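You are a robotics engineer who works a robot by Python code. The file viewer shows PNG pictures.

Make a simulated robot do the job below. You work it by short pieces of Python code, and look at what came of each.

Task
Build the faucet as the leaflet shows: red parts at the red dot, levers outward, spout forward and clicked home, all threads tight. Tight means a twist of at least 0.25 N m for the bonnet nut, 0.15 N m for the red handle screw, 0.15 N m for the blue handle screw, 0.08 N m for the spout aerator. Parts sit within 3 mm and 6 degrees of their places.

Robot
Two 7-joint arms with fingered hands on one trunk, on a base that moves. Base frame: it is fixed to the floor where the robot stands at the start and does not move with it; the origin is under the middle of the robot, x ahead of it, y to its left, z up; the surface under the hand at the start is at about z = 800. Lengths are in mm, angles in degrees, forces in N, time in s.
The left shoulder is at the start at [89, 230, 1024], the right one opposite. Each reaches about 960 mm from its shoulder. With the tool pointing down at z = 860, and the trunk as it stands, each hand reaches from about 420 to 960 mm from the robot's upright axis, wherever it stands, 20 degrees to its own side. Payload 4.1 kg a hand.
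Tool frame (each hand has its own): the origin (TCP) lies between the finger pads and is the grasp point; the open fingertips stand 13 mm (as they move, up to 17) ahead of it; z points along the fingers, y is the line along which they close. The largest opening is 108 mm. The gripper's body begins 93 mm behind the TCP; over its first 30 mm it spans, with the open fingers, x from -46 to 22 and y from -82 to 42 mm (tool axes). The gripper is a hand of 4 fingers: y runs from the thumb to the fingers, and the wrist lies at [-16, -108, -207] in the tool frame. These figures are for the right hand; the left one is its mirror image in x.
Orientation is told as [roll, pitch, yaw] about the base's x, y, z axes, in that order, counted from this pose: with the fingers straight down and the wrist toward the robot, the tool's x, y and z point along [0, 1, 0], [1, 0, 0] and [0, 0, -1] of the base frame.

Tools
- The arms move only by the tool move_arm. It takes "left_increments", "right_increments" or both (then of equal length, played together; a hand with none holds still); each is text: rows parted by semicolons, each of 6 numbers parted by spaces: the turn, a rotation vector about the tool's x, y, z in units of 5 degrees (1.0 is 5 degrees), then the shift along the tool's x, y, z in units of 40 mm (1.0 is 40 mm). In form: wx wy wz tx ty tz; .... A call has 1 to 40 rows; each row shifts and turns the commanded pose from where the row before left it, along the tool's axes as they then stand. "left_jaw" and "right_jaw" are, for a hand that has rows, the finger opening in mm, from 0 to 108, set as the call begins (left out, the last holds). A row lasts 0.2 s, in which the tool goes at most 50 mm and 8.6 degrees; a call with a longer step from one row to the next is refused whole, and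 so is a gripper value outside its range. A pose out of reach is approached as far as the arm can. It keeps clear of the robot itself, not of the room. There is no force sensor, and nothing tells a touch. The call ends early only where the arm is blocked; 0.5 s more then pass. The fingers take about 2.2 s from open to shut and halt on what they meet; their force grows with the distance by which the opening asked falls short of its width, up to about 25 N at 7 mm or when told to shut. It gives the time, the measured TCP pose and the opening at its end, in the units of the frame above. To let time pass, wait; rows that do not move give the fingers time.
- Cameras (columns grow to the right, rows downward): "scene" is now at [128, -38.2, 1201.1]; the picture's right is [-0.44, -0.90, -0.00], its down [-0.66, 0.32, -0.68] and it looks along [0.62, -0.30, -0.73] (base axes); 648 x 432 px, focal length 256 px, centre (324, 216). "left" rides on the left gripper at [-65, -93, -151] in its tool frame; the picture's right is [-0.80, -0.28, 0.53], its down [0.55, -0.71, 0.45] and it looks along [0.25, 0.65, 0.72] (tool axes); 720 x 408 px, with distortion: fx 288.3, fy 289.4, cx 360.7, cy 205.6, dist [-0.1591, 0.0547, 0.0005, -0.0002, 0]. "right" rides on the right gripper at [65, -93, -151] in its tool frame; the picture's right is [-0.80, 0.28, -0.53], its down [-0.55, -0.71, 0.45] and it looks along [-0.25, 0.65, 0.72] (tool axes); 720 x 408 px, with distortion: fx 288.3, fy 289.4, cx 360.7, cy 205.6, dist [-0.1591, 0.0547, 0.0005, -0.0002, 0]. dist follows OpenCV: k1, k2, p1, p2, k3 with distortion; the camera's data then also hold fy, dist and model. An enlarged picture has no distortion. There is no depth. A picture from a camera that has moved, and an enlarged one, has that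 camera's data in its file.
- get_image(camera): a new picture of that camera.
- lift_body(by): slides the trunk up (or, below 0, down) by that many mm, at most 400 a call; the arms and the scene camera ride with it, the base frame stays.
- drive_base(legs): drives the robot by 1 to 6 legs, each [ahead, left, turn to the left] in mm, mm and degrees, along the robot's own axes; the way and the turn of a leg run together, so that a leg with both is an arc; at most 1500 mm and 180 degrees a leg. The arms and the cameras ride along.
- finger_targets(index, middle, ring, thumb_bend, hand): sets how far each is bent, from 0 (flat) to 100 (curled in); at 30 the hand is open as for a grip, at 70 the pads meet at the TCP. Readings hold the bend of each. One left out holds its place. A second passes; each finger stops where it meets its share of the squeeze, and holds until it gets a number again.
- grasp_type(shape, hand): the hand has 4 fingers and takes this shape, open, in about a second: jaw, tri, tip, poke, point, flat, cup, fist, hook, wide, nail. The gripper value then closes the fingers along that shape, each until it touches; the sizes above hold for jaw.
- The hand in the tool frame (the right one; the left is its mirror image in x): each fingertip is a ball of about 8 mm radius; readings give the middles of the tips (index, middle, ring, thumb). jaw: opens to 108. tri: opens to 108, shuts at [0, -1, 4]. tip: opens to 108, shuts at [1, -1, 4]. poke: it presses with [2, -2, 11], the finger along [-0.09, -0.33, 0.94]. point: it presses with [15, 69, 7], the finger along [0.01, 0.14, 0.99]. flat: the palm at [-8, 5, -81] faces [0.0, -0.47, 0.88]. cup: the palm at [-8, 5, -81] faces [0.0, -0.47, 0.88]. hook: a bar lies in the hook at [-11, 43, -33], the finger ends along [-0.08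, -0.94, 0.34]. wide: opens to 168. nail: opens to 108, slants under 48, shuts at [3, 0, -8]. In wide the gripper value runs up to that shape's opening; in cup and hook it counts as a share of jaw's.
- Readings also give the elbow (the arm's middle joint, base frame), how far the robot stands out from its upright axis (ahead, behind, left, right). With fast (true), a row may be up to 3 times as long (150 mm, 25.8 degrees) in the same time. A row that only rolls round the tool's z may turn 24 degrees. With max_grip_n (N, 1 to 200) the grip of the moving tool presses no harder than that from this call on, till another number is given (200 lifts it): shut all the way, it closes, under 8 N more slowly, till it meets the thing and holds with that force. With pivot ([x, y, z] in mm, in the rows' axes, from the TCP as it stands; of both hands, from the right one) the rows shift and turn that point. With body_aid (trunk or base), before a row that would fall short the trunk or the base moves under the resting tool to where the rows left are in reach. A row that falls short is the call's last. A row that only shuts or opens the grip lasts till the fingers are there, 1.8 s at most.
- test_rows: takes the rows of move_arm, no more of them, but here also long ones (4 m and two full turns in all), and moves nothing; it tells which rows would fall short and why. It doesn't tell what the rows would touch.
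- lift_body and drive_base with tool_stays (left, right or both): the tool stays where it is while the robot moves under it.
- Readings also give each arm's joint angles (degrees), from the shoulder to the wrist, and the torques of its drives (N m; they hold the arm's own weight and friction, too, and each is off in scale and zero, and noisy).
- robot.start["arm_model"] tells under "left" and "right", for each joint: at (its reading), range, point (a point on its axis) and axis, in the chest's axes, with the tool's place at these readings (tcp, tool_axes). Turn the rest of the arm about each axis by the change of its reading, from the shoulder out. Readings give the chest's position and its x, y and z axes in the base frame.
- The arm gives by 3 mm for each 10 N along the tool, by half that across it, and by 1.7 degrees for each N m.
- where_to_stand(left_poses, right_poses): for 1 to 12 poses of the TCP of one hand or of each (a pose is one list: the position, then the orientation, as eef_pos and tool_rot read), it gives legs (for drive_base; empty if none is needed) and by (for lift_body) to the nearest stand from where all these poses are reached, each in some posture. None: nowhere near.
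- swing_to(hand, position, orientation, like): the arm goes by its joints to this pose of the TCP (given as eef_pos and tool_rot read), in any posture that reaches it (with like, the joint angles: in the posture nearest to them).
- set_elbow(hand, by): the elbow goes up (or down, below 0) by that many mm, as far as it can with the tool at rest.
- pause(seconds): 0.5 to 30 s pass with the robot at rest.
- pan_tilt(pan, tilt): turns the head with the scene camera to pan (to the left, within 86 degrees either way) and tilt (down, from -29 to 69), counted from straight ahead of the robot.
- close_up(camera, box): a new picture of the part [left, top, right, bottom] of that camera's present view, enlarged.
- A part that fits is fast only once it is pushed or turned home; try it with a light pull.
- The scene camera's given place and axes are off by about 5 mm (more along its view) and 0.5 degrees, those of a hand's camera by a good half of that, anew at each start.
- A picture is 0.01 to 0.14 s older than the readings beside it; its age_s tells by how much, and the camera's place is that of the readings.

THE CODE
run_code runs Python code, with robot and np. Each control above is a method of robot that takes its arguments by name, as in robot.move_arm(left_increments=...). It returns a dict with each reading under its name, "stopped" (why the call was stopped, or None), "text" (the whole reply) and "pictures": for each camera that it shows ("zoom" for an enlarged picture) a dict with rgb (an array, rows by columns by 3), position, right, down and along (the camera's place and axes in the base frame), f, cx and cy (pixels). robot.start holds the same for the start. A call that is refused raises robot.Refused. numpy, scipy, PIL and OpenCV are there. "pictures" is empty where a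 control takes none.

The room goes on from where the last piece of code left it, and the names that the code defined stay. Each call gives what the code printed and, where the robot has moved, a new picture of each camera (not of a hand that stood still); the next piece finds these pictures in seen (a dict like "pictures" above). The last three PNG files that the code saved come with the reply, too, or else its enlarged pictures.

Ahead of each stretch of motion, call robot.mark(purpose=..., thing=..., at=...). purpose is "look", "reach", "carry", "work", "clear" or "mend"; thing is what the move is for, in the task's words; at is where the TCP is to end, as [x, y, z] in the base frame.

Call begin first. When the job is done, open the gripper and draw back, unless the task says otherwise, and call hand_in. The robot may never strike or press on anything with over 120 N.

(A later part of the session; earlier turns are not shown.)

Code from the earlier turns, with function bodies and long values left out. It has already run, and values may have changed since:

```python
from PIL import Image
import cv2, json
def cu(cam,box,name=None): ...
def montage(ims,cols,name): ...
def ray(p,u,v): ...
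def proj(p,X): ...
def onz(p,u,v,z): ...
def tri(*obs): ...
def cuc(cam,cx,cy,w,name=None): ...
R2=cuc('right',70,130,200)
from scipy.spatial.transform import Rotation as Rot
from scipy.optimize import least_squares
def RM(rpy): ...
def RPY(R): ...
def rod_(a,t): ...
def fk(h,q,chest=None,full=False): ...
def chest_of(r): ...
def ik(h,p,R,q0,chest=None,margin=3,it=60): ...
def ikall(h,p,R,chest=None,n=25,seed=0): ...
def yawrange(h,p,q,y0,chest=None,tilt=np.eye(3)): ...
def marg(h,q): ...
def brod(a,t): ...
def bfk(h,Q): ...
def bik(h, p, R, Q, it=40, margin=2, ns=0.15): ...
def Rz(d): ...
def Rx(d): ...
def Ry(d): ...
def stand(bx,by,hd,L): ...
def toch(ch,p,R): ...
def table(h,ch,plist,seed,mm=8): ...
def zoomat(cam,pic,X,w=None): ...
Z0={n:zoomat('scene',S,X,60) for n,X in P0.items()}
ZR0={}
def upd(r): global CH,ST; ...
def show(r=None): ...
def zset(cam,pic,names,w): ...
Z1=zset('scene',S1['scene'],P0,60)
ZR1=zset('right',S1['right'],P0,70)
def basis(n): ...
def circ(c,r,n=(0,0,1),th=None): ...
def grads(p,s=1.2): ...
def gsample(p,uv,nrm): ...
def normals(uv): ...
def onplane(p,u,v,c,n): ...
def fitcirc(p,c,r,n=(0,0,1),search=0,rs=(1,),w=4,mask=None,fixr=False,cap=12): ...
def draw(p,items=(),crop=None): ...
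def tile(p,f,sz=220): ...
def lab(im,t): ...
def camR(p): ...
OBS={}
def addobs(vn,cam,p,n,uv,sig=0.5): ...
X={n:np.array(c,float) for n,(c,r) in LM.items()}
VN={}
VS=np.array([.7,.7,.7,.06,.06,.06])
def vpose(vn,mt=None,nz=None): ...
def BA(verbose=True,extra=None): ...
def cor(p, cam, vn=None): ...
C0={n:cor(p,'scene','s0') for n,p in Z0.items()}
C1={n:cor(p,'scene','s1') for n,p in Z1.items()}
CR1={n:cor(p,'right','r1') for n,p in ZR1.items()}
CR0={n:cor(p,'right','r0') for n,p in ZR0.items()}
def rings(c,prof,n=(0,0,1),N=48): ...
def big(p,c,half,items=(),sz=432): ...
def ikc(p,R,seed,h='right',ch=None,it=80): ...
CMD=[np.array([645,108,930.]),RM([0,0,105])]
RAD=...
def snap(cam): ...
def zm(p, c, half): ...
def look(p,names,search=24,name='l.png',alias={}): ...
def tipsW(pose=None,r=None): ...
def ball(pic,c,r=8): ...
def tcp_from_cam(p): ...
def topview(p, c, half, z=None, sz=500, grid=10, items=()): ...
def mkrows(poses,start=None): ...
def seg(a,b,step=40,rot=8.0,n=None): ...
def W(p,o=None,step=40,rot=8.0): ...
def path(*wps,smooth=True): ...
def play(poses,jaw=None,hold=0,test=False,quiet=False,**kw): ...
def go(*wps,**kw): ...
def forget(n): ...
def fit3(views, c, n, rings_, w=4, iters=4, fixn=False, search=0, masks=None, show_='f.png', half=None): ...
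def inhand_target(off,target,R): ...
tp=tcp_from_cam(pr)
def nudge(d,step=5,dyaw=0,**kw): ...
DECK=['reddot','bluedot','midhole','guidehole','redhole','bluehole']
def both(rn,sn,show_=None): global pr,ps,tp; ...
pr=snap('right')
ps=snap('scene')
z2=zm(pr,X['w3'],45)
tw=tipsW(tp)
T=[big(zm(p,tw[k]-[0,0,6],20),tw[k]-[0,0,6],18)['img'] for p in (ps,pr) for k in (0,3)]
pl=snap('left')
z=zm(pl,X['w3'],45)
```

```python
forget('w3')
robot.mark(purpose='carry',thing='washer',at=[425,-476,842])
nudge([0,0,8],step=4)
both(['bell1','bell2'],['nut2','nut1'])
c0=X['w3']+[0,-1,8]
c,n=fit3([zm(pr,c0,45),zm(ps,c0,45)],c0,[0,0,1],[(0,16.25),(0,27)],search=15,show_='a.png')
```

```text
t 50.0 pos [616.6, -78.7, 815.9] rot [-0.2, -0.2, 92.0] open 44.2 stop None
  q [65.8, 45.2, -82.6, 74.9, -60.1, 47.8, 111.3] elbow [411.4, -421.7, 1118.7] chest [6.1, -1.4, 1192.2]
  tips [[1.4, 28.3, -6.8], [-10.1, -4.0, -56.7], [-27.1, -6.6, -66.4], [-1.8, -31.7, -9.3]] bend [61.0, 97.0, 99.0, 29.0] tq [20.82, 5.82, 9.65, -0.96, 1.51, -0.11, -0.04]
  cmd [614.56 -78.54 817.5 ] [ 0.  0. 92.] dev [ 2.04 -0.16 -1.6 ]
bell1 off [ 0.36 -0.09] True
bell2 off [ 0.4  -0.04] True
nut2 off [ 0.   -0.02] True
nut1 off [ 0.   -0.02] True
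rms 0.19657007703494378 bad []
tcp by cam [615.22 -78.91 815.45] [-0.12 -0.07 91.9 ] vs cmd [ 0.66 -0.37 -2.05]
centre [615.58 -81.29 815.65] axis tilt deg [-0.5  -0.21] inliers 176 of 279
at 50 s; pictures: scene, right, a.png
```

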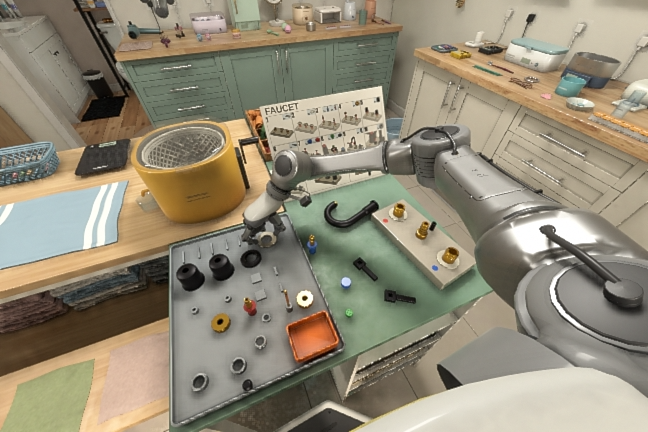

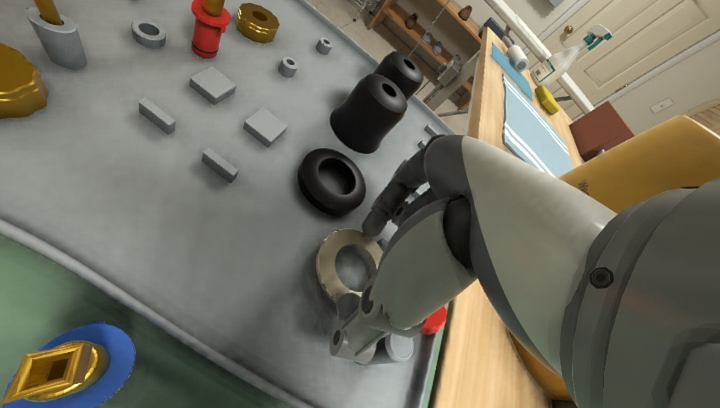

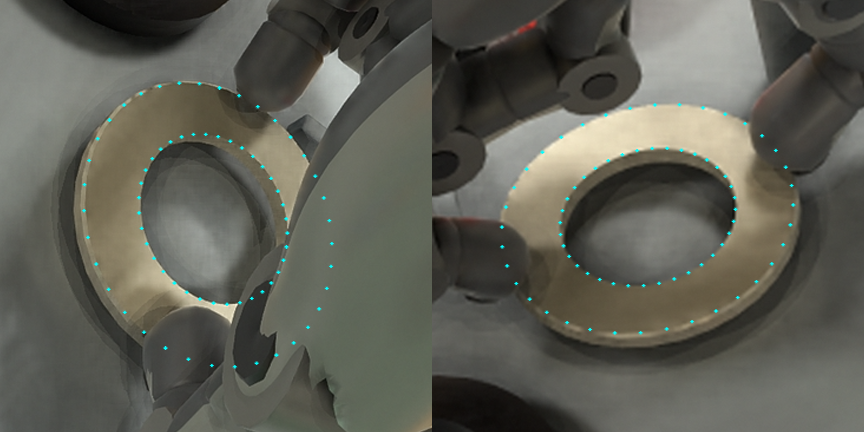

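```python
def planeview(p,o,ex,ey,half,sz=600,grid=10):
    # resample picture on the plane through o spanned by ex (right) and ey (down)
    g=(np.arange(sz)+.5-sz/2)*2*half/sz; U,V=np.meshgrid(g,g); Pn=np.array(o)+U.reshape(-1,1)*ex+V.reshape(-1,1)*ey
    uv=proj(p,Pn).reshape(sz,sz,2).astype(np.float32)-.5; im=cv2.remap(p['rgb'],uv[...,0],uv[...,1],cv2.INTER_CUBIC); im=(255*(im/255.)**.7).astype(np.uint8); k=sz/2/half; ov=im.copy()
    for t in np.arange(-(half//grid)*grid,half,grid):
        a=int(t*k+sz/2); cv2.line(ov,(0,a),(sz,a),(255,255,0),1); cv2.line(ov,(a,0),(a,sz),(255,255,0),1)
        cv2.putText(im,'%d'%t,(1,a-2),0,.38,(255,255,0),1,cv2.LINE_AA); cv2.putText(im,'%d'%t,(a+1,sz-3),0,.38,(255,255,0),1,cv2.LINE_AA)
    return cv2.addWeighted(im,.75,ov,.25,0)
z=zm(ps,tp[0]+[0,0,30],75)
montage([planeview(z,tp[0]+tp[1]@[xx,0,0],-tp[1][:,1],tp[1][:,2],80) for xx in (-2,8)],2,'a.png')
```

```text
at 50 s; pictures: a.png
```

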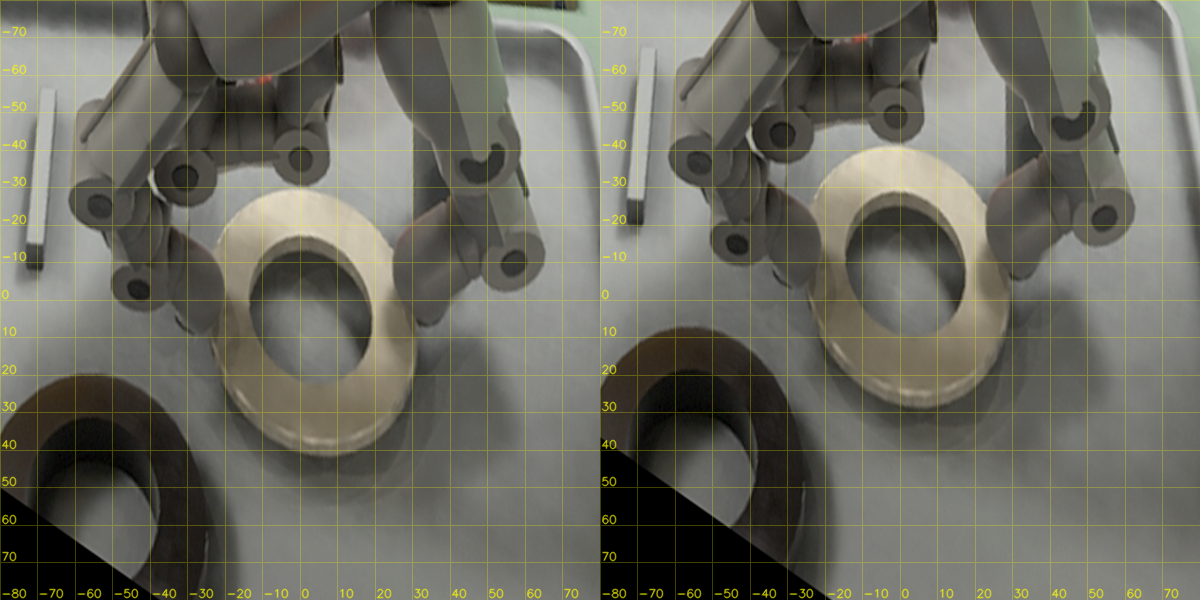

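```python
off=tp[1].T@(c-tp[0]); print(off)
Rt=RM([0,0,55]); t=inhand_target(off,X['midhole']+[0.3,1.2,9],Rt)
go(W(CMD[0]+[0,0,24],step=8),W([610,-90,900],90,step=22),W([590,-140,925],85,step=35),W([445,-440,925],57,step=42),W(t+[0,0,16],55,step=25),W(t,55,step=8))
both(['bluedot','bluehole','guidehole'],['nut2','reddot','bluedot','bluehole'])
c0=tp[0]+tp[1]@off
c,n=fit3([zm(pr,c0,45),zm(ps,c0,45)],c0,[0,0,1],[(0,16.25),(0,27)],search=15,show_='a.png')
print('in tool',tp[1].T@(c-tp[0]),tp[1].T@n,'to post',c-X['midhole'])
```

```text
[-0.28 -2.39 -0.2 ]
t 55.3 pos [427.6, -473.0, 890.2] rot [0.2, 0.0, 55.0] open 0.1 stop None
  q [37.7, 107.8, -80.6, 108.3, -24.6, 31.1, 85.0] elbow [103.9, -609.2, 1293.8] chest [3.3, -2.9, 1192.7]
  tips [[2.6, 5.2, -6.4], [-9.6, -3.9, -50.1], [-27.7, -7.1, -60.1], [1.9, -8.3, -8.1]] bend [74.0, 93.0, 95.0, 29.0] tq [6.88, 15.65, 7.79, -2.45, 0.92, 0.17, 0.01]
  cmd [ 426.12 -472.44  890.13] [ 0.  0. 55.] dev [ 1.48 -0.56  0.07]
bluedot off [-0.11  1.05] True
bluehole off [-0.03  0.87] False
guidehole off [0.69 0.84] True
nut2 off [-0.1  0. ] True
reddot off [-0.07 -0.01] True
bluedot off [-0.06 -0.01] True
bluehole off [-0.03 -0.05] True
rms 0.20019085298892447 bad []
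tcp by cam [ 426.62 -472.46  890.07] [ 0.19 -0.   55.03] vs cmd [ 0.51 -0.01 -0.06]
centre [ 422.34 -472.08  893.89] axis tilt deg [3.41 0.37] inliers 57 of 152
in tool [ 3.74 -2.15 -3.8 ] [-0.04  0.04 -1.  ] to post [-2.26  3.66 12.23]
at 55 s; pictures: scene, right, a.png
```

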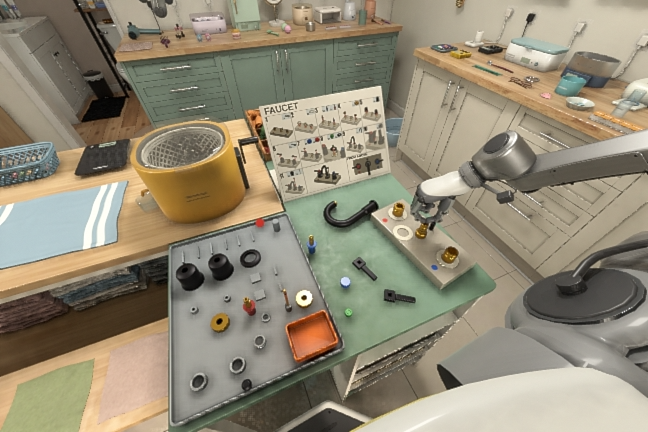

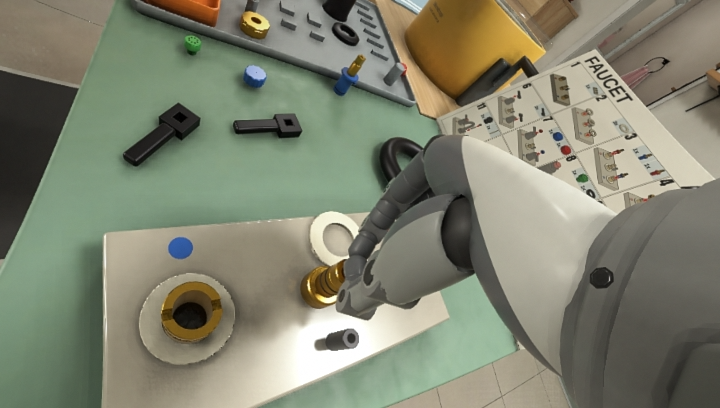

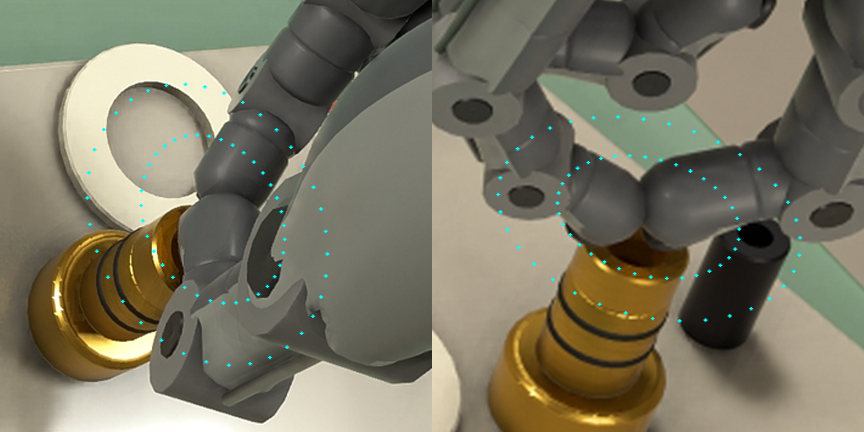

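```python
c0=onz(cor(pr,'right',pr['vn']),333,238,835); print(c0,onz(cor(ps,'scene',ps['vn']),402,232,835))
c,n=fit3([zm(pr,c0,45),zm(ps,c0,45)],c0,[0,0,1],[(0,16.25),(0,27)],search=24,show_='a.png')
z=zm(ps,c,90); z2=zm(pr,c,90)
montage([topview(z,c,75,831.3,600),topview(z2,c,75,831.3,600)],2,'b.png')
print({k:X[k] for k in DECK})
```

```text
[ 446.38 -433.12  835.  ] [ 454.24 -433.88  835.  ]
centre [ 451.64 -434.77  835.82] axis tilt deg [-0.6   0.05] inliers 207 of 264
{'reddot': array([ 514.28, -418.66,  831.84]), 'bluedot': array([ 325.4 , -437.43,  831.86]), 'midhole': array([ 424.6 , -475.74,  881.66]), 'guidehole': array([ 428.81, -517.56,  859.71]), 'redhole': array([ 519.07, -466.36,  867.66]), 'bluehole': array([ 330.12, -485.14,  867.67])}
at 55 s; pictures: a.png, b.png
```

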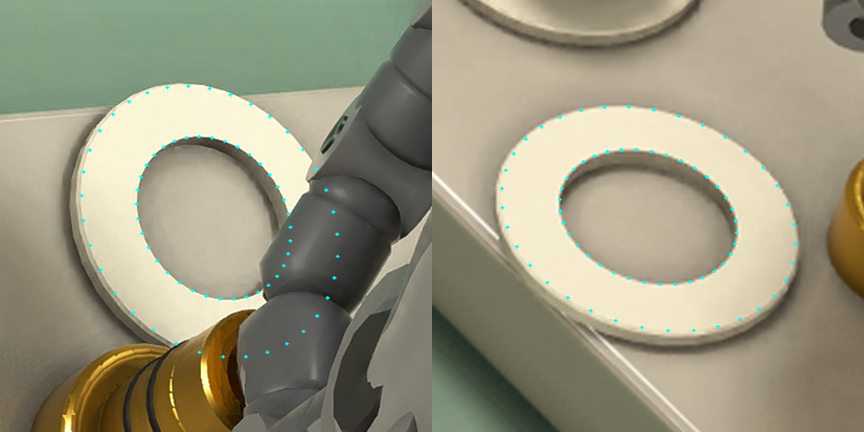

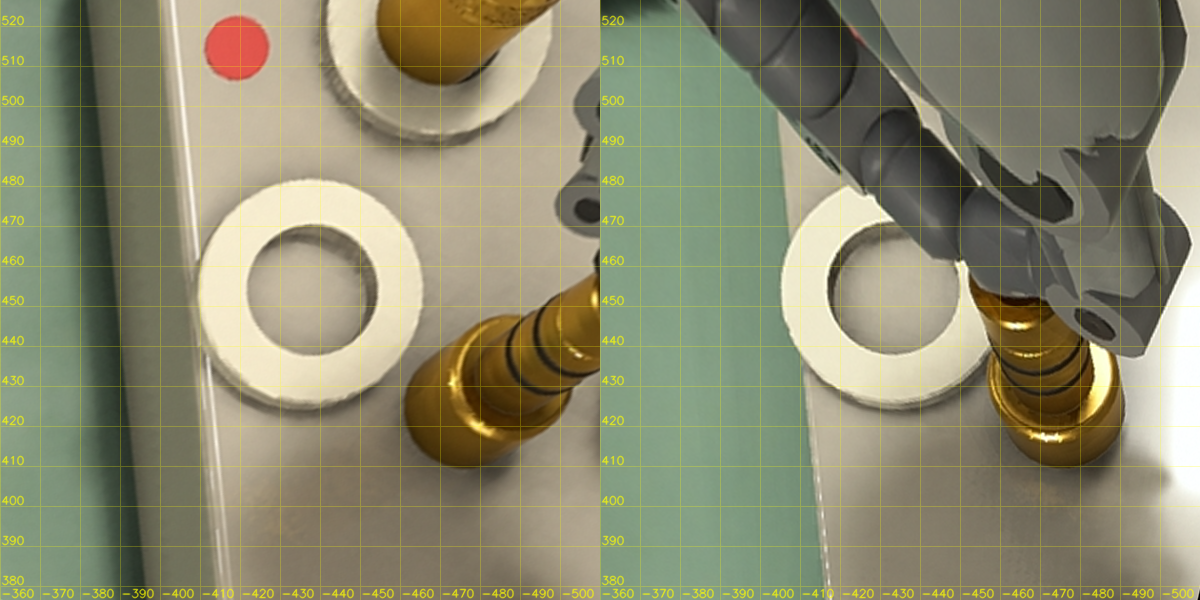

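```python
wc=c.copy(); robot.mark(purpose='mend',thing='washer',at=[451,-435,833])
Rt=RM([0,0,100]); t=inhand_target([-1.0,-0.8,0],wc,Rt)+[0,0.5,0]
go(W(CMD[0]+[4,8,8],62,step=15),W([t[0],t[1],893],100,step=8),W([t[0],t[1],846],100,step=16),jaw=55)
both(['bluedot','bluehole','guidehole','midhole'],['nut2','reddot','bluedot','bluehole'])
tw=tipsW(tp); print(tw,'mid',(tw[0]+tw[3])/2-wc)
z=zm(ps,wc,50); z2=zm(pr,wc,50); montage([z['rgb'],z2['rgb']],2,'a.png')
```

```text
t 57.6 pos [450.9, -433.3, 843.4] rot [0.3, -0.1, 99.8] open 55.9 stop None
  q [45.0, 89.0, -78.5, 90.6, -42.6, 61.8, 67.2] elbow [194.8, -606.6, 1210.9] chest [5.3, -2.5, 1195.2]
  tips [[0.2, 35.1, -3.8], [-9.6, -3.9, -50.1], [-27.7, -7.1, -60.1], [-2.5, -34.9, -5.6]] bend [53.0, 93.0, 95.0, 34.0] tq [10.84, 14.7, 8.67, -1.87, 1.25, 0.35, 0.04]
  cmd [ 450.52 -433.66  846.  ] [  0.   0. 100.] dev [ 0.38  0.36 -2.6 ]
bluedot off [ 0.59 -1.62] True
bluehole off [ 0.61 -1.39] True
guidehole off [-0.23 -1.01] True
midhole off [-0.23 -1.45] True
nut2 off [-0.02 -0.03] True
reddot off [-0.08  0.13] True
bluedot off [-0.08  0.07] True
bluehole off [-0.04 -0.12] True
rms 0.20452748576107985 bad []
tcp by cam [ 450.14 -434.04  844.4 ] [ 0.34 -0.04 99.98] vs cmd [-0.38 -0.38 -1.6 ]
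[[ 443.88 -399.5   848.23]
 [ 460.56 -436.2   894.44]
 [ 479.   -436.21  904.33]
 [ 458.68 -467.97  849.96]] mid [-0.36  1.03 13.27]
at 58 s; pictures: scene, right, a.png
```

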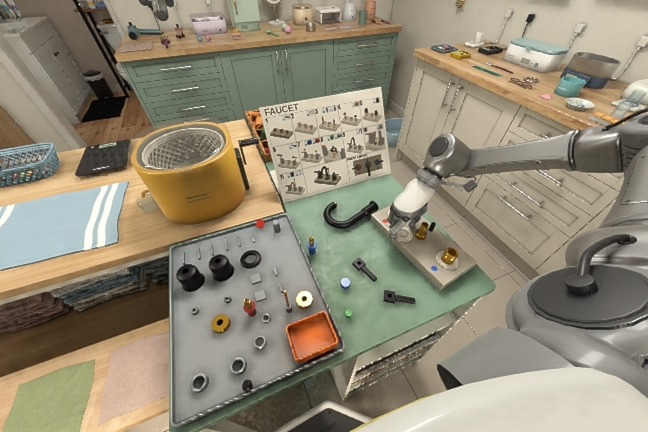

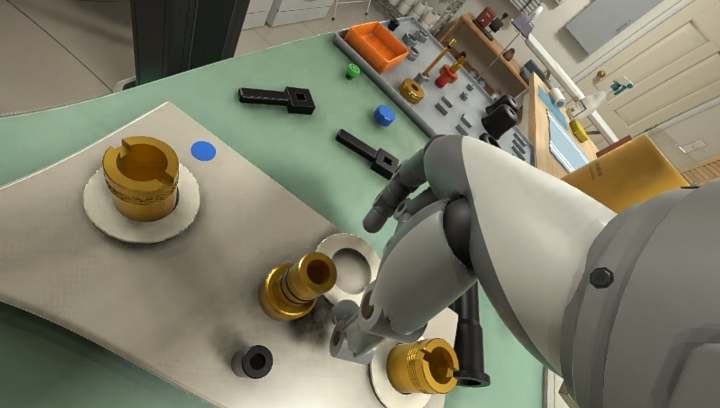

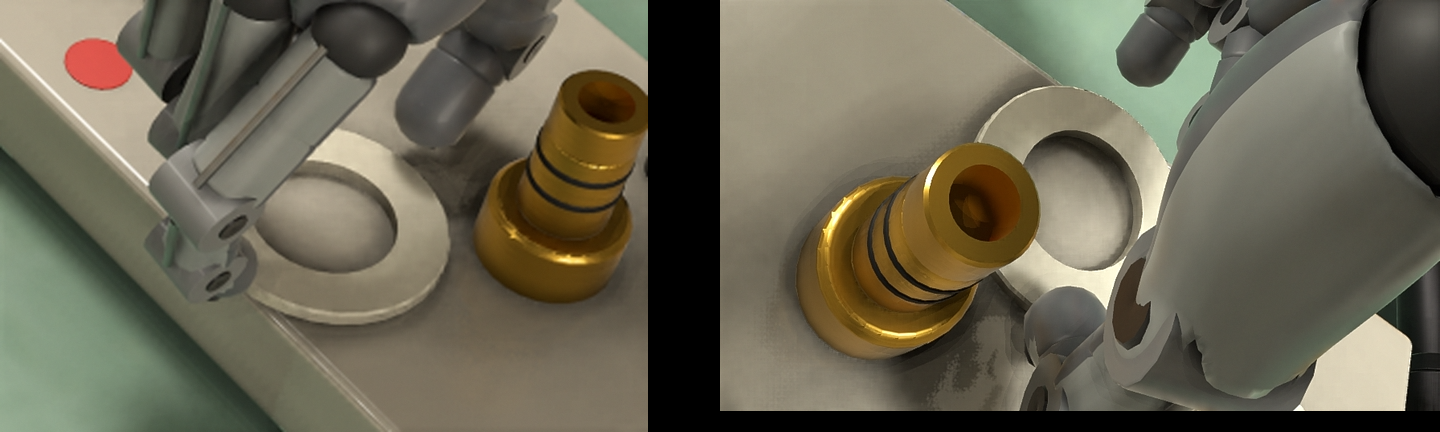

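```python
nudge([0.4,-1.0,-12.8],step=4.5)
play([],jaw=0,hold=1,max_grip_n=5)
nudge([0,0,8],step=4)
both(['bluedot','bluehole','guidehole','midhole'],['nut2','bluedot','bluehole'])
c0=wc+[0,0,8]
c,n=fit3([zm(pr,c0,45),zm(ps,c0,45)],c0,[0,0,1],[(0,16.25),(0,27)],search=15,show_='a.png')
print('in tool',tp[1].T@(c-tp[0]),tp[1].T@n)
```

```text
t 58.5 pos [451.2, -434.6, 836.2] rot [0.2, 0.4, 99.8] open 55.2 stop None
  q [44.5, 88.2, -78.6, 89.7, -42.9, 61.2, 66.7] elbow [198.0, -609.7, 1202.5] chest [2.8, -2.0, 1196.8]
  tips [[0.2, 35.1, -3.8], [-9.6, -3.9, -50.1], [-27.7, -7.1, -60.1], [-3.9, -35.0, -5.7]] bend [53.0, 93.0, 95.0, 34.0] tq [8.09, 10.87, 5.07, -2.17, 0.41, -0.13, -0.12]
  cmd [ 450.92 -434.66  833.2 ] [  0.   0. 100.] dev [0.28 0.06 3.  ]
t 59.4 pos [451.7, -435.1, 836.6] rot [0.1, 0.4, 99.9] open 46.7 stop None
  q [44.4, 88.2, -78.6, 89.6, -42.9, 61.2, 66.6] elbow [197.7, -604.0, 1206.3] chest [3.0, -2.2, 1196.7]
  tips [[1.0, 29.2, -6.3], [-10.0, -3.7, -53.8], [-26.9, -6.9, -62.5], [-1.2, -32.9, -7.0]] bend [60.0, 95.0, 97.0, 27.0] tq [8.66, 12.18, 5.87, -1.93, 0.55, 0.22, -0.07]
  cmd [ 450.92 -434.66  833.2 ] [  0.   0. 100.] dev [ 0.78 -0.44  3.4 ]
t 60.2 pos [451.9, -435.1, 840.2] rot [0.3, 0.0, 99.9] open 45.6 stop None
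  q [44.6, 88.6, -78.4, 90.0, -42.6, 61.7, 66.8] elbow [196.8, -605.3, 1207.9] chest [4.6, -3.4, 1196.2]
  tips [[-0.1, 29.2, -7.9], [-9.3, -2.3, -60.5], [-26.5, -5.6, -68.1], [-1.7, -32.1, -8.1]] bend [61.0, 99.0, 100.0, 29.0] tq [11.35, 14.81, 8.56, -1.88, 1.27, 0.38, 0.03]
  cmd [ 450.92 -434.66  841.2 ] [  0.   0. 100.] dev [ 0.98 -0.44 -1.  ]
bluedot off [ 0.85 -0.63] True
bluehole off [ 0.93 -0.59] True
guidehole off [ 0.33 -0.55] True
midhole off [ 0.38 -0.81] True
nut2 off [ 0.01 -0.01] True
bluedot off [-0.02 -0.05] True
bluehole off [-0.03  0.13] True
rms 0.20816049934753278 bad []
tcp by cam [ 451.37 -435.56  840.38] [ 0.22 -0.04 99.93] vs cmd [ 0.45 -0.9  -0.82]
centre [ 451.77 -435.41  839.8 ] axis tilt deg [-1.66  0.36] inliers 175 of 264
in tool [-0.43  0.08  0.58] [ 0.03  0.01 -1.  ]
at 60 s; pictures: scene, right, a.png
```

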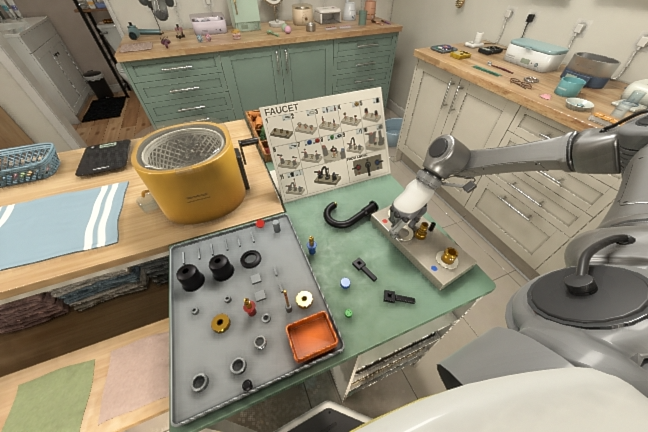

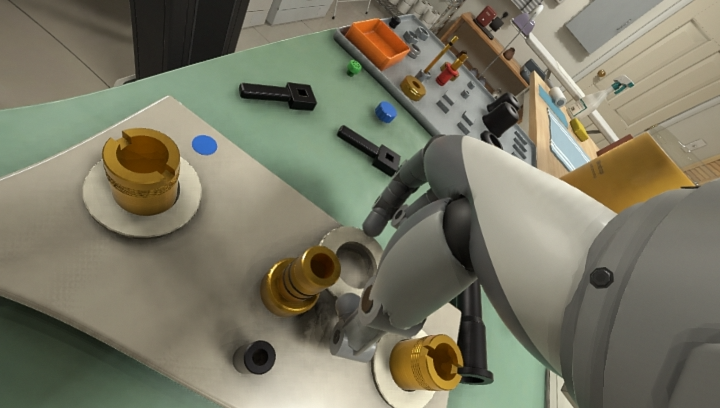

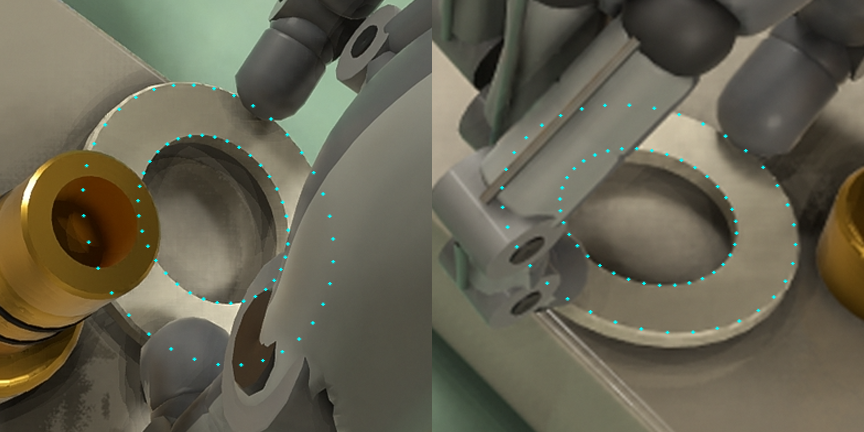

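```python
off=np.array([-0.4,-0.8,0.3]); Rt=RM([0,0,60]); t=inhand_target(off,X['midhole']+[-0.3,0.6,0],Rt)
robot.mark(purpose='carry',thing='washer',at=[425,-475,853])
go(W([CMD[0][0],CMD[0][1],893],100,step=18),W([t[0],t[1],895],60,step=20,rot=8.2),W([t[0],t[1],862],60,step=11))
both(['bluedot','bluehole','guidehole'],['nut2','reddot','bluedot','bluehole'])
c0=tp[0]+tp[1]@off
c,n=fit3([zm(pr,c0,45),zm(ps,c0,45)],c0,[0,0,1],[(0,16.25),(0,27)],search=15,show_='a.png')
print('in tool',tp[1].T@(c-tp[0]),tp[1].T@n,'to post',c-X['midhole'])
```

```text
t 62.9 pos [425.3, -475.9, 860.6] rot [0.0, 0.0, 60.0] open 45.9 stop None
  q [33.3, 103.9, -78.5, 104.8, -24.3, 32.8, 78.6] elbow [114.1, -615.1, 1272.4] chest [4.1, -3.6, 1196.3]
  tips [[0.7, 29.3, -7.9], [-9.9, -3.9, -60.6], [-26.8, -5.8, -68.8], [-1.7, -32.1, -8.1]] bend [61.0, 100.0, 100.0, 29.0] tq [7.48, 16.73, 7.73, -2.02, 0.82, 0.18, 0.04]
  cmd [ 424.86 -474.32  862.  ] [ 0.  0. 60.] dev [ 0.44 -1.58 -1.4 ]
bluedot off [-0.21 -0.47] True
bluehole off [-0.37 -0.18] True
guidehole off [ 0.41 -0.81] False
nut2 off [0.07 0.01] True
reddot off [ 0.09 -0.07] True
bluedot off [ 0.07 -0.02] True
bluehole off [ 0.11 -0.02] True
rms 0.2144935976826432 bad []
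tcp by cam [ 424.2  -475.35  860.38] [ 0.11 -0.06 59.97] vs cmd [-0.66 -1.03 -1.62]
centre [ 424.41 -475.48  860.6 ] axis tilt deg [-1.51  1.34] inliers 171 of 266
in tool [-0.25 -0.   -0.22] [ 0.04  0.01 -1.  ] to post [ -0.73   0.28 -20.3 ]
at 63 s; pictures: scene, right, a.png
```

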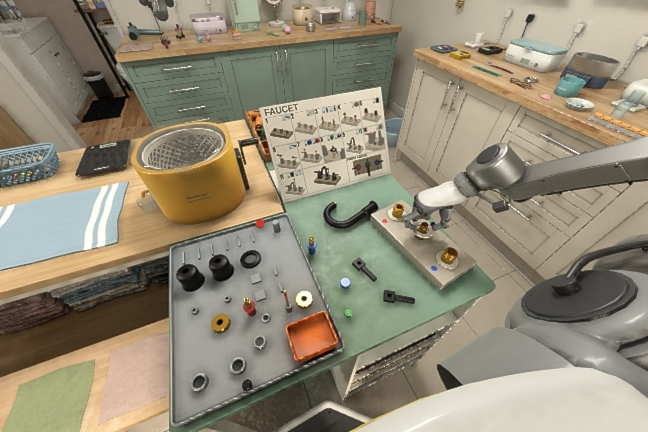

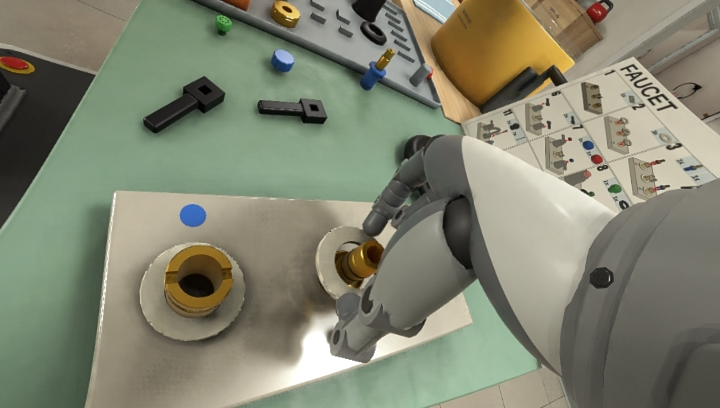

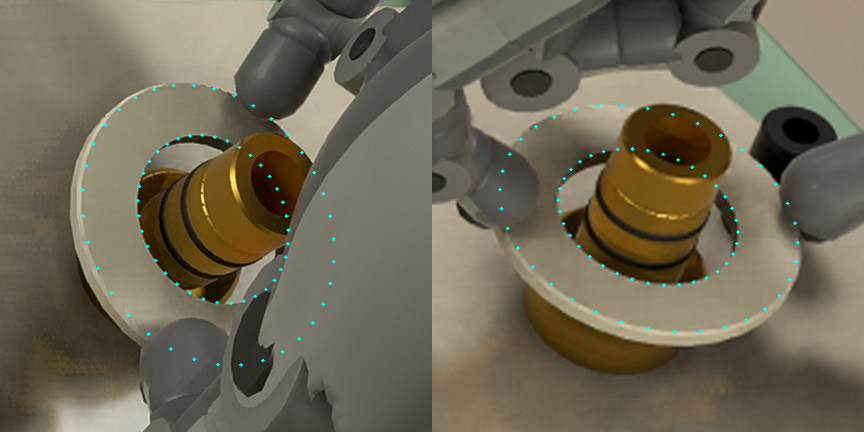

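```python
nudge([0.7,-0.2,-11],step=5.6)
robot.mark(purpose='clear',thing='washer',at=[425,-474,915])
play([tuple(CMD)]+path(W(CMD[0]+[0,0,62],step=31)),jaw=70)
ps=snap('scene'); montage([zm(ps,X[k]-[0,0,25],45)['rgb'] for k in ('redhole','midhole','bluehole')],3,'a.png')
```

```text
t 63.8 pos [425.8, -475.4, 851.5] rot [0.0, 0.0, 60.0] open 45.9 stop None
  q [32.7, 102.7, -78.7, 104.0, -24.0, 32.2, 77.7] elbow [118.3, -615.2, 1265.9] chest [4.2, -3.4, 1196.3]
  tips [[0.7, 29.3, -7.9], [-10.7, -3.5, -62.3], [-26.8, -5.8, -68.8], [-1.7, -32.1, -8.1]] bend [61.0, 100.0, 100.0, 29.0] tq [6.22, 16.34, 6.77, -2.47, 0.61, 0.41, 0.0]
  cmd [ 425.56 -474.52  851.  ] [ 0.  0. 60.] dev [ 0.24 -0.88  0.5 ]
t 66.6 pos [424.6, -475.5, 911.6] rot [0.0, 0.1, 60.2] open 69.9 stop None
  q [35.9, 108.8, -76.2, 107.0, -26.0, 37.0, 83.6] elbow [101.9, -611.4, 1302.6] chest [4.2, -3.7, 1196.2]
  tips [[0.1, 42.8, 2.2], [-9.3, -3.3, -51.5], [-26.2, -8.2, -60.7], [-5.1, -43.2, 1.6]] bend [44.0, 93.0, 95.0, 45.0] tq [6.12, 16.3, 7.77, -2.5, 1.09, 0.12, -0.05]
  cmd [ 425.56 -474.52  913.  ] [ 0.  0. 60.] dev [-0.96 -0.98 -1.4 ]
at 67 s; pictures: scene, right, a.png
```

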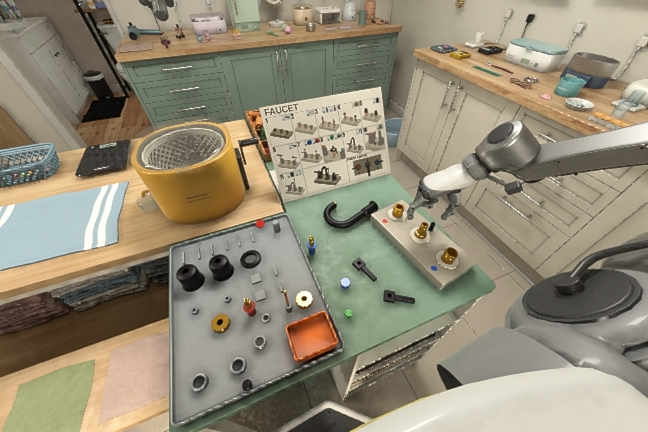

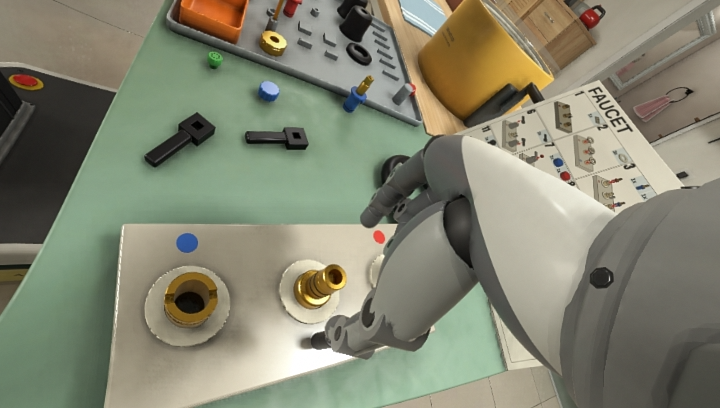

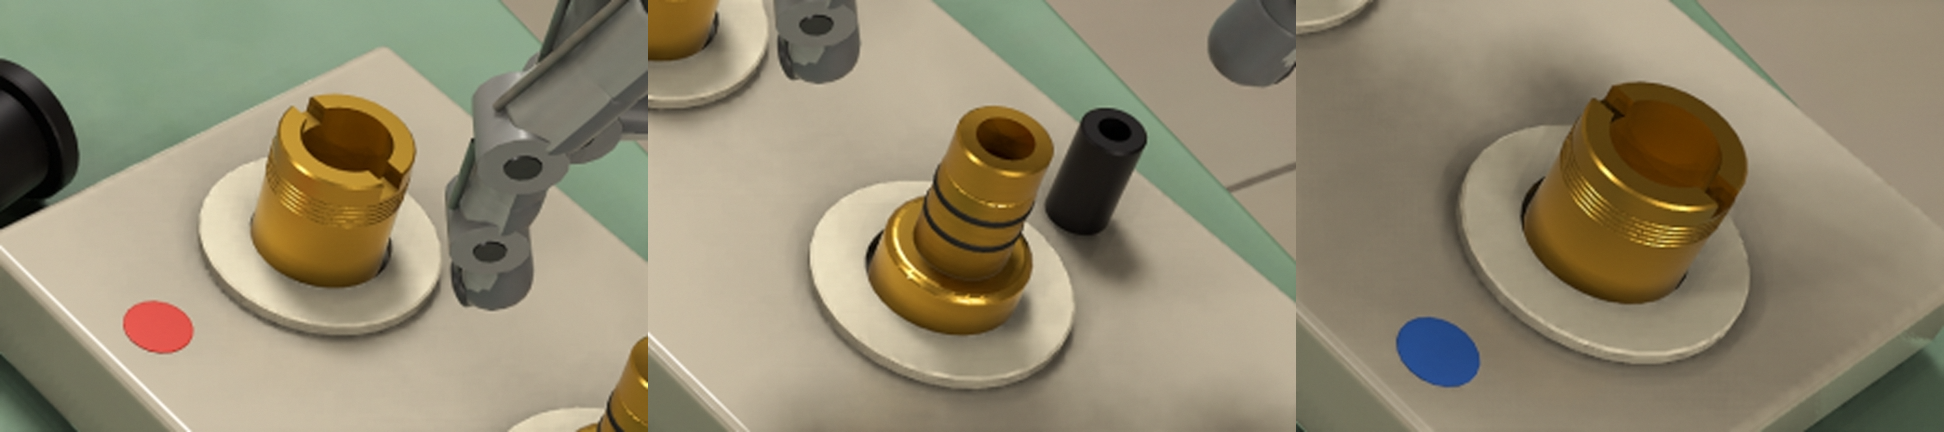

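```python
RAD.update(reddot=8,bluedot=8,midhole=5.9,guidehole=3.4,redhole=10.35,bluehole=10.35,bell1=7.7,bell2=7.7,nut1=7.47,nut2=7.47)
both(['bluedot','bluehole','reddot','midhole','nut2'],['nut1','nut2','reddot','bluedot','bluehole','redhole','midhole','guidehole','bell1','bell2'])
BA()
def recor():
    global C0,C1,CR0,CR1
    C0={n:cor(p,'scene','s0') for n,p in Z0.items()}; C1={n:cor(p,'scene','s1') for n,p in Z1.items()}
    CR1={n:cor(p,'right','r1') for n,p in ZR1.items()}; CR0={n:cor(p,'right','r0') for n,p in ZR0.items()}
recor()
bt=tri((C0['blue'],970-648,97),(cor(R2,'right','r0'),200,304)); print('blue top',bt)
montage([C0['blue']['rgb'],C1['blue']['rgb'],CR1['blue']['rgb'],zm(pr,bt[0]-[0,0,33],45)['rgb'],C0['red']['rgb'],C1['red']['rgb']],2,'a.png')
```

```text
bluedot off [-0.45  1.  ] True
bluehole off [-0.36  0.84] True
reddot off [0.01 0.81] True
midhole off [-0.11  0.73] True
nut2 off [-0.17  1.33] True
nut1 off [-0.11 -0.01] True
nut2 off [-0.11  0.03] True
reddot off [-0.02 -0.09] True
bluedot off [-0.05 -0.08] True
bluehole off [-0.02 -0.09] True
redhole off [-0.07 -0.11] True
midhole off [-0.13  0.09] True
guidehole off [-0.15 -0.05] True
bell1 off [-0.14  0.03] True
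bell2 off [-0.11 -0.02] True
rms 0.22309182792834148 bad []
tcp by cam [ 424.67 -475.33  911.41] [ 0.07 -0.01 60.08] vs cmd [-0.9  -0.81 -1.59]
scene [-7.1   2.09  3.51  0.05 -0.12 -0.01] +- [0.78 1.29 1.31 0.04 0.06 0.04]
right [ 0.1  -0.9  -3.67 -0.1   0.13  0.12] +- [0.97 0.91 1.3  0.05 0.04 0.04]
left [ 0.41 -0.94  2.09  0.42  0.06 -0.05] +- [1.69 1.54 1.94 0.16 0.17 0.15]
  view l0 [-0.03 -0.04 -0.   -0.    0.   -0.  ]
  view l1 [ 0.18 -0.04 -0.05  0.02 -0.   -0.  ]
  view r0 [ 1.04 -0.37 -0.72 -0.02  0.09  0.02]
  view r1 [-0.6   0.9   0.18 -0.03 -0.08  0.03]
  view r10 [-0.55  1.14  0.13  0.05 -0.   -0.  ]
  view r12 [ 0.13 -0.29  0.19 -0.01  0.02  0.  ]
  view r14 [-1.   -0.08 -0.2  -0.04  0.03  0.07]
  view r16 [ 0.94  0.29  0.12  0.02  0.01 -0.01]
  view r18 [-0.8  -0.7   0.64 -0.03 -0.01  0.01]
  view r2 [ 0.34  0.18 -0.27  0.01  0.   -0.05]
  view r21 [-0.28 -0.67 -0.49 -0.02 -0.01 -0.  ]
  view r25 [ 0.36  0.07  0.19  0.01 -0.02 -0.06]
  view r27 [-1.2  -0.18 -0.    0.04 -0.02 -0.01]
  view r29 [ 0.36  0.29 -0.13 -0.04 -0.    0.01]
  view r32 [-0.39 -0.01 -0.03  0.   -0.    0.01]
  view r34 [-0.04 -0.66 -1.12 -0.04  0.01  0.05]
  view r36 [0.05 0.33 0.75 0.01 0.02 0.05]
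  view r38 [-0.42  0.33  0.53  0.01 -0.04 -0.03]
  view r4 [ 1.4   0.53 -0.76  0.03  0.01 -0.02]
  view r40 [ 0.24  0.05  0.81  0.03 -0.03  0.  ]
  view r43 [ 0.28 -0.54 -0.54 -0.    0.02 -0.04]
  view r6 [ 0.01 -1.08 -0.26  0.02 -0.   -0.01]
  view r8 [-0.14  0.18  1.16 -0.01  0.01 -0.01]
  view s0 [-0.    0.06 -0.02 -0.    0.    0.01]
  view s1 [-0.02  0.1  -0.04 -0.    0.    0.  ]
  view s11 [-0.04 -0.03  0.12 -0.   -0.01 -0.01]
  view s13 [ 0.02  0.1   0.07 -0.    0.01 -0.01]
  view s15 [-0.01  0.01 -0.06 -0.    0.    0.  ]
  view s17 [ 0.05  0.04 -0.01 -0.    0.   -0.  ]
  view s19 [-0.05  0.13  0.02  0.    0.    0.01]
  view s22 [ 0.06 -0.05 -0.09  0.   -0.    0.  ]
  view s26 [ 0.03 -0.02 -0.07 -0.   -0.   -0.  ]
  view s28 [ 0.06  0.04 -0.05  0.   -0.    0.  ]
  view s3 [ 0.05  0.09 -0.1   0.   -0.    0.  ]
  view s30 [ 0.   -0.04 -0.    0.    0.   -0.01]
  view s33 [-0.01  0.01  0.01 -0.   -0.    0.  ]
  view s35 [ 0.06 -0.01  0.01  0.   -0.    0.01]
  view s37 [-0.03  0.05 -0.06  0.01  0.   -0.  ]
  view s39 [-0.04  0.04  0.05  0.   -0.   -0.01]
  view s41 [-0.04 -0.02 -0.01 -0.    0.    0.  ]
  view s44 [ 0.06 -0.07 -0.02  0.   -0.01  0.01]
  view s5 [-0.01 -0.06  0.14 -0.   -0.   -0.01]
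   bell1 [574.4  126.54 857.05] +- [0.52 0.54 1.75]
   bell2 [569.99  51.72 857.07] +- [0.5  0.51 1.75]
   bluedot [ 325.82 -437.43  831.22] +- [0.43 0.43 1.76]
   bluehole [ 330.53 -485.22  867.03] +- [0.45 0.44 1.76]
   guidehole [ 429.3  -517.66  859.04] +- [0.47 0.47 1.77]
   midhole [ 425.11 -475.82  881.  ] +- [0.46 0.46 1.76]
   nut1 [432.53  81.76 819.21] +- [0.5  0.48 1.76]
   nut2 [ 401.3  -109.72  819.21] +- [0.42 0.44 1.76]
   reddot [ 514.84 -418.63  831.21] +- [0.47 0.47 1.76]
   redhole [ 519.63 -466.4   867.04] +- [0.48 0.49 1.76]
   w1_old [659.18 121.56 815.02] +- [0.55 0.59 1.78]
   w2_old [654.77  46.73 815.04] +- [0.53 0.55 1.77]
   w3_old [616.33 -79.23 807.08] +- [0.5  0.51 1.77]
rms 0.22309115748090758 bad []
blue top (array([ 529.32, -186.2 ,  865.56]), [0.19682007383460423, 0.19682007383463515])
at 67 s; pictures: a.png
```

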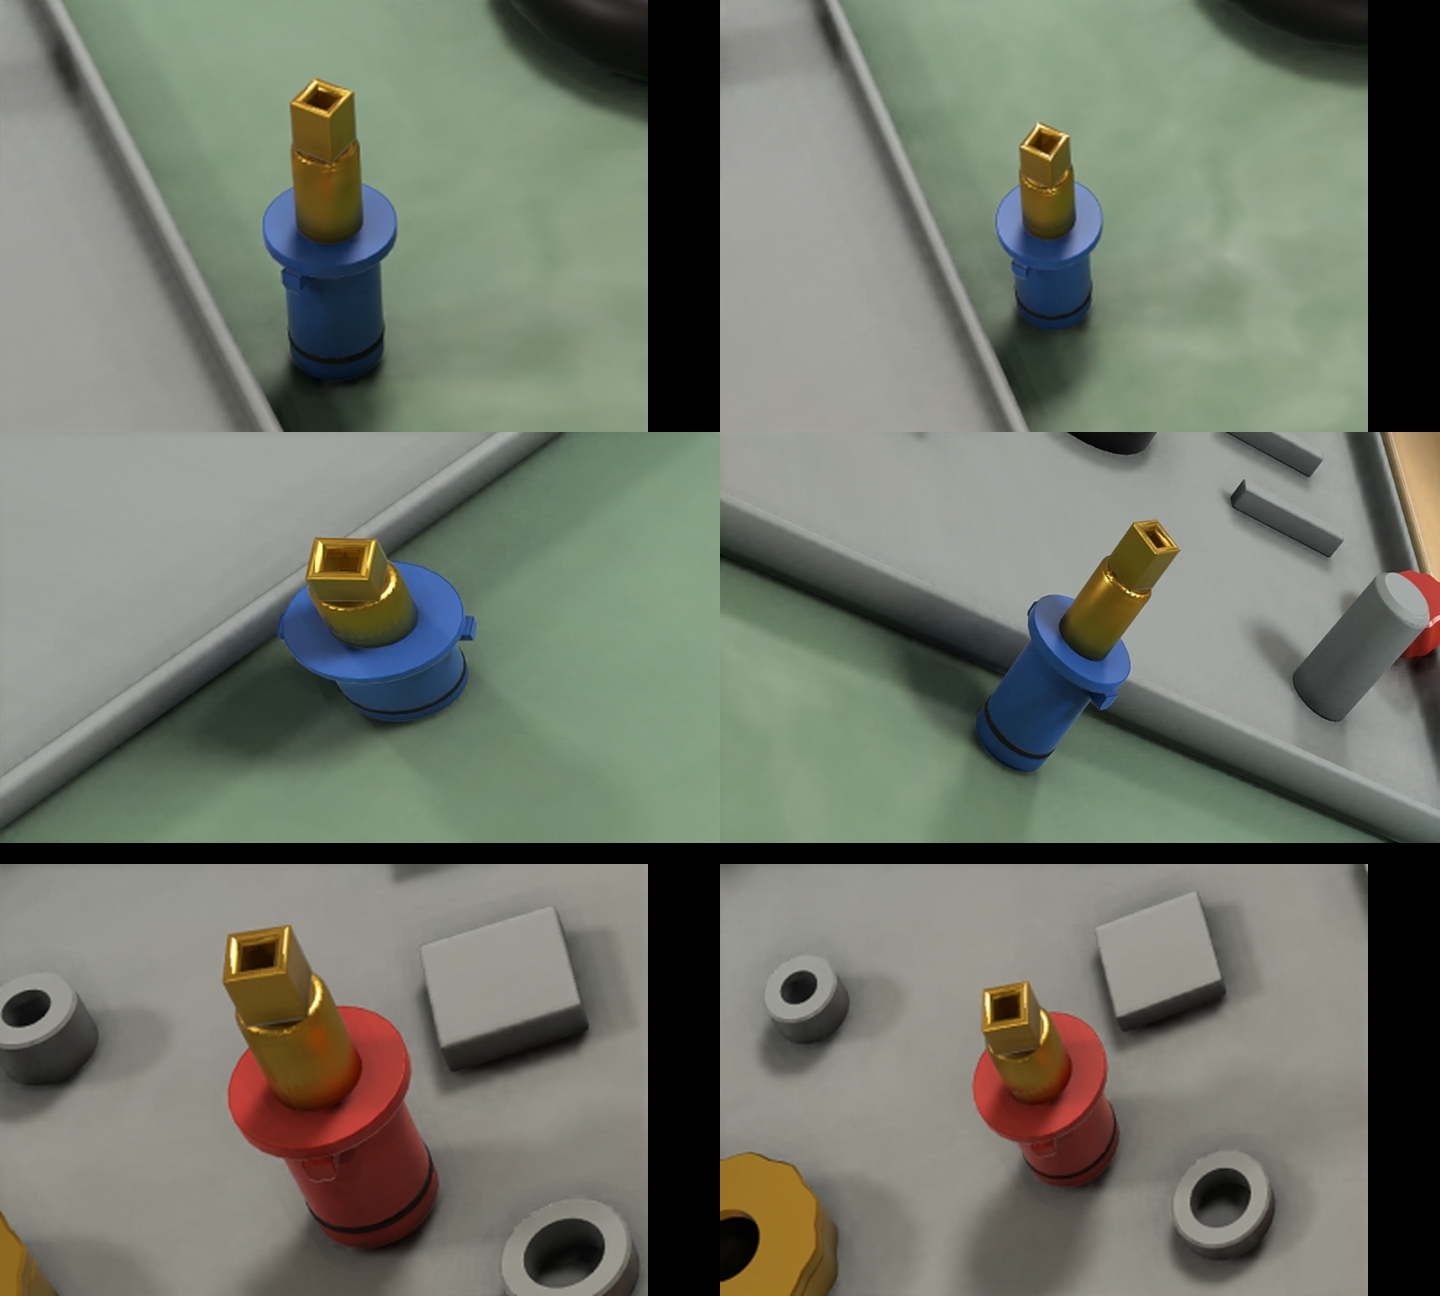

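```python
def locate(p,quiet=False):
    vn=p['vn']; ks=[k for k in OBS if k[0]==vn]
    if not ks: return
    O=np.array([OBS[k] for k in ks]); L=np.array([X[k[1]] for k in ks]); sg=VS if p['cam']!='scene' else np.array([.25,.25,.25,.03,.03,.03])
    def f(z):
        t,R=vpose(vn,nz=z); c=(L-t)@R; dist=np.linalg.norm(c,axis=1)[:,None]
        e=((c[:,:2]/c[:,2:]-O[:,:2])/np.hypot(O[:,2:]*.5,.08/dist)).ravel()
        return np.r_[np.sign(e)*np.sqrt(8*np.log1p(e*e/8)),z/sg]
    s=least_squares(f,np.zeros(6)); VN[vn]=s.x; e=s.fun[:-6].reshape(-1,2)
    if not quiet: print('  ',vn,'corr',s.x,'used',[k[1] for k in ks],'bad',[(k[1],x.round(1)) for k,x in zip(ks,e) if abs(x).max()>2.5])
import io,contextlib
def both(rn,sn,show_=None):
    global pr,ps,tp
    pr=snap('right'); ps=snap('scene')
    with contextlib.redirect_stdout(io.StringIO()):
        look(pr,rn,name=show_,search=36); look(ps,sn,name=None,search=9)
    locate(pr); locate(ps); tp=tcp_from_cam(pr); print('tcp by cam',tp[0],RPY(tp[1]),'vs cmd',tp[0]-CMD[0])
# generic edge-model fit: model(x) -> list of polylines (N,3); edges are snapped along image normals
def pl_normals(uv):
    t=np.gradient(uv,axis=0); n=np.stack([t[:,1],-t[:,0]],1); return n/(np.linalg.norm(n,axis=1)[:,None]+1e-9)
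def fitmodel(views,model,x0,sig,ws=(8,5,3,3),thr=1.2):
    x0=np.array(x0,float); x=x0.copy(); sig=np.array(sig,float)
    for ww in ws:
        D=[]
        for p in views:
            L=model(x,p); uv=np.concatenate([proj(p,l) for l in L]); nr=np.concatenate([pl_normals(proj(p,l)) for l in L])
            ts=np.arange(-ww,ww+.01,.25); G=gsample(p,uv[:,None]+ts[None,:,None]*nr[:,None],nr[:,None]); G2=G*(1-.35*(ts/ww)**2); k=G2.argmax(1)
            ok=(k>0)&(k<len(ts)-1)&(G.max(1)>thr); D.append((p,uv+ts[k][:,None]*nr,nr,ok))
        def f(x): return np.r_[np.concatenate([((proj(p,np.concatenate(model(x,p)))-E)*nr).sum(1)[ok] for p,E,nr,ok in D]),(x-x0)/sig]
        s=least_squares(f,x,loss='cauchy',f_scale=max(.8,ww/3),x_scale=sig); x=s.x
    r=s.fun[:-len(x)]; print('fit',x,'inl',int((abs(r)<1).sum()),'of',len(r))
    return x
def line(a,b,n=8): return np.linspace(a,b,n+2)[1:-1]
def arc(c,r,n,p,side,N=30,span=80):
    # near (side=1) or far (side=-1) half of a circle as seen from camera p
    n=np.array(n,float); v=p['position']-c; v=v-n*(v@n); v/=np.linalg.norm(v); w=np.cross(n,v); th=np.radians(np.linspace(-span,span,N))
    return c+r*(np.outer(np.cos(th),side*v)+np.outer(np.sin(th),w))
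def sil(c0,r0,c1,r1,p,N=10):
    n=(c1-c0)/np.linalg.norm(c1-c0); v=p['position']-(c0+c1)/2; v=v-n*(v@n); d=np.linalg.norm(v); v/=d; w=np.cross(n,v); s=(r0+r1)/2/d; cc=np.sqrt(1-s*s)
    return [line(c0+r0*(k*cc*w+s*v),c1+r1*(k*cc*w+s*v),N) for k in (1,-1)]
def frame(x):
    R=Rot.from_rotvec(np.radians([-x[4],x[3],0])).as_matrix()@Rz(x[5]); return np.array(x[:3]),R
def sqr(c,R,h,N=6): 
    P=[c+R@[a*h,b*h,0] for a,b in ((1,1),(-1,1),(-1,-1),(1,-1))]; return [line(P[i],P[(i+1)%4],N) for i in range(4)]
CG=dict(rf=13.8,hs=32.,sq=4.8,hb=33.,rb=9.9,rs=6.8)
def cart(x,p,g=None):
    g=g or CG; c,R=frame(x); n=R[:,2]   # origin: top of the flange
    return [arc(c,g['rf'],n,p,1,30,125),arc(c-3*n,g['rf'],n,p,1,20)]+sqr(c+g['hs']*n,R,g['sq'])+sil(c-14*n,g['rb'],c-(g['hb']-2)*n,g['rb'],p)+[arc(c-(g['hb']-.7)*n,g['rb'],n,p,1,20)]+sil(c+4*n,g['rs'],c+17*n,g['rs'],p,6)
def showm(views,model,x,c,half,name='a.png',sz=432,cols=None):
    T=[]
    for p in views: T.append(big(p,c,half,[np.concatenate(model(x,p))],sz)['img'])
    montage(T,cols or len(T),name)
V=[C0['blue'],C1['blue'],CR1['blue'],zm(pr,bt[0]-[0,0,33],45)]
keys=list(CG)
m2=lambda x,p:cart(x,p,dict(zip(keys,x[6:])))
xb=fitmodel(V,m2,[529.3,-186.2,833.5,0,0,-50]+list(CG.values()),[3,3,3,.01,.01,20]+[2]*6,ws=(10,8,5,3,3))
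showm(V,m2,xb,xb[:3],42)
```

```text
fit [ 529.05 -186.32  834.15    0.     -0.    -56.3    13.47   30.41    3.9    29.11    9.82    6.7 ] inl 400 of 487
at 67 s; pictures: a.png
```

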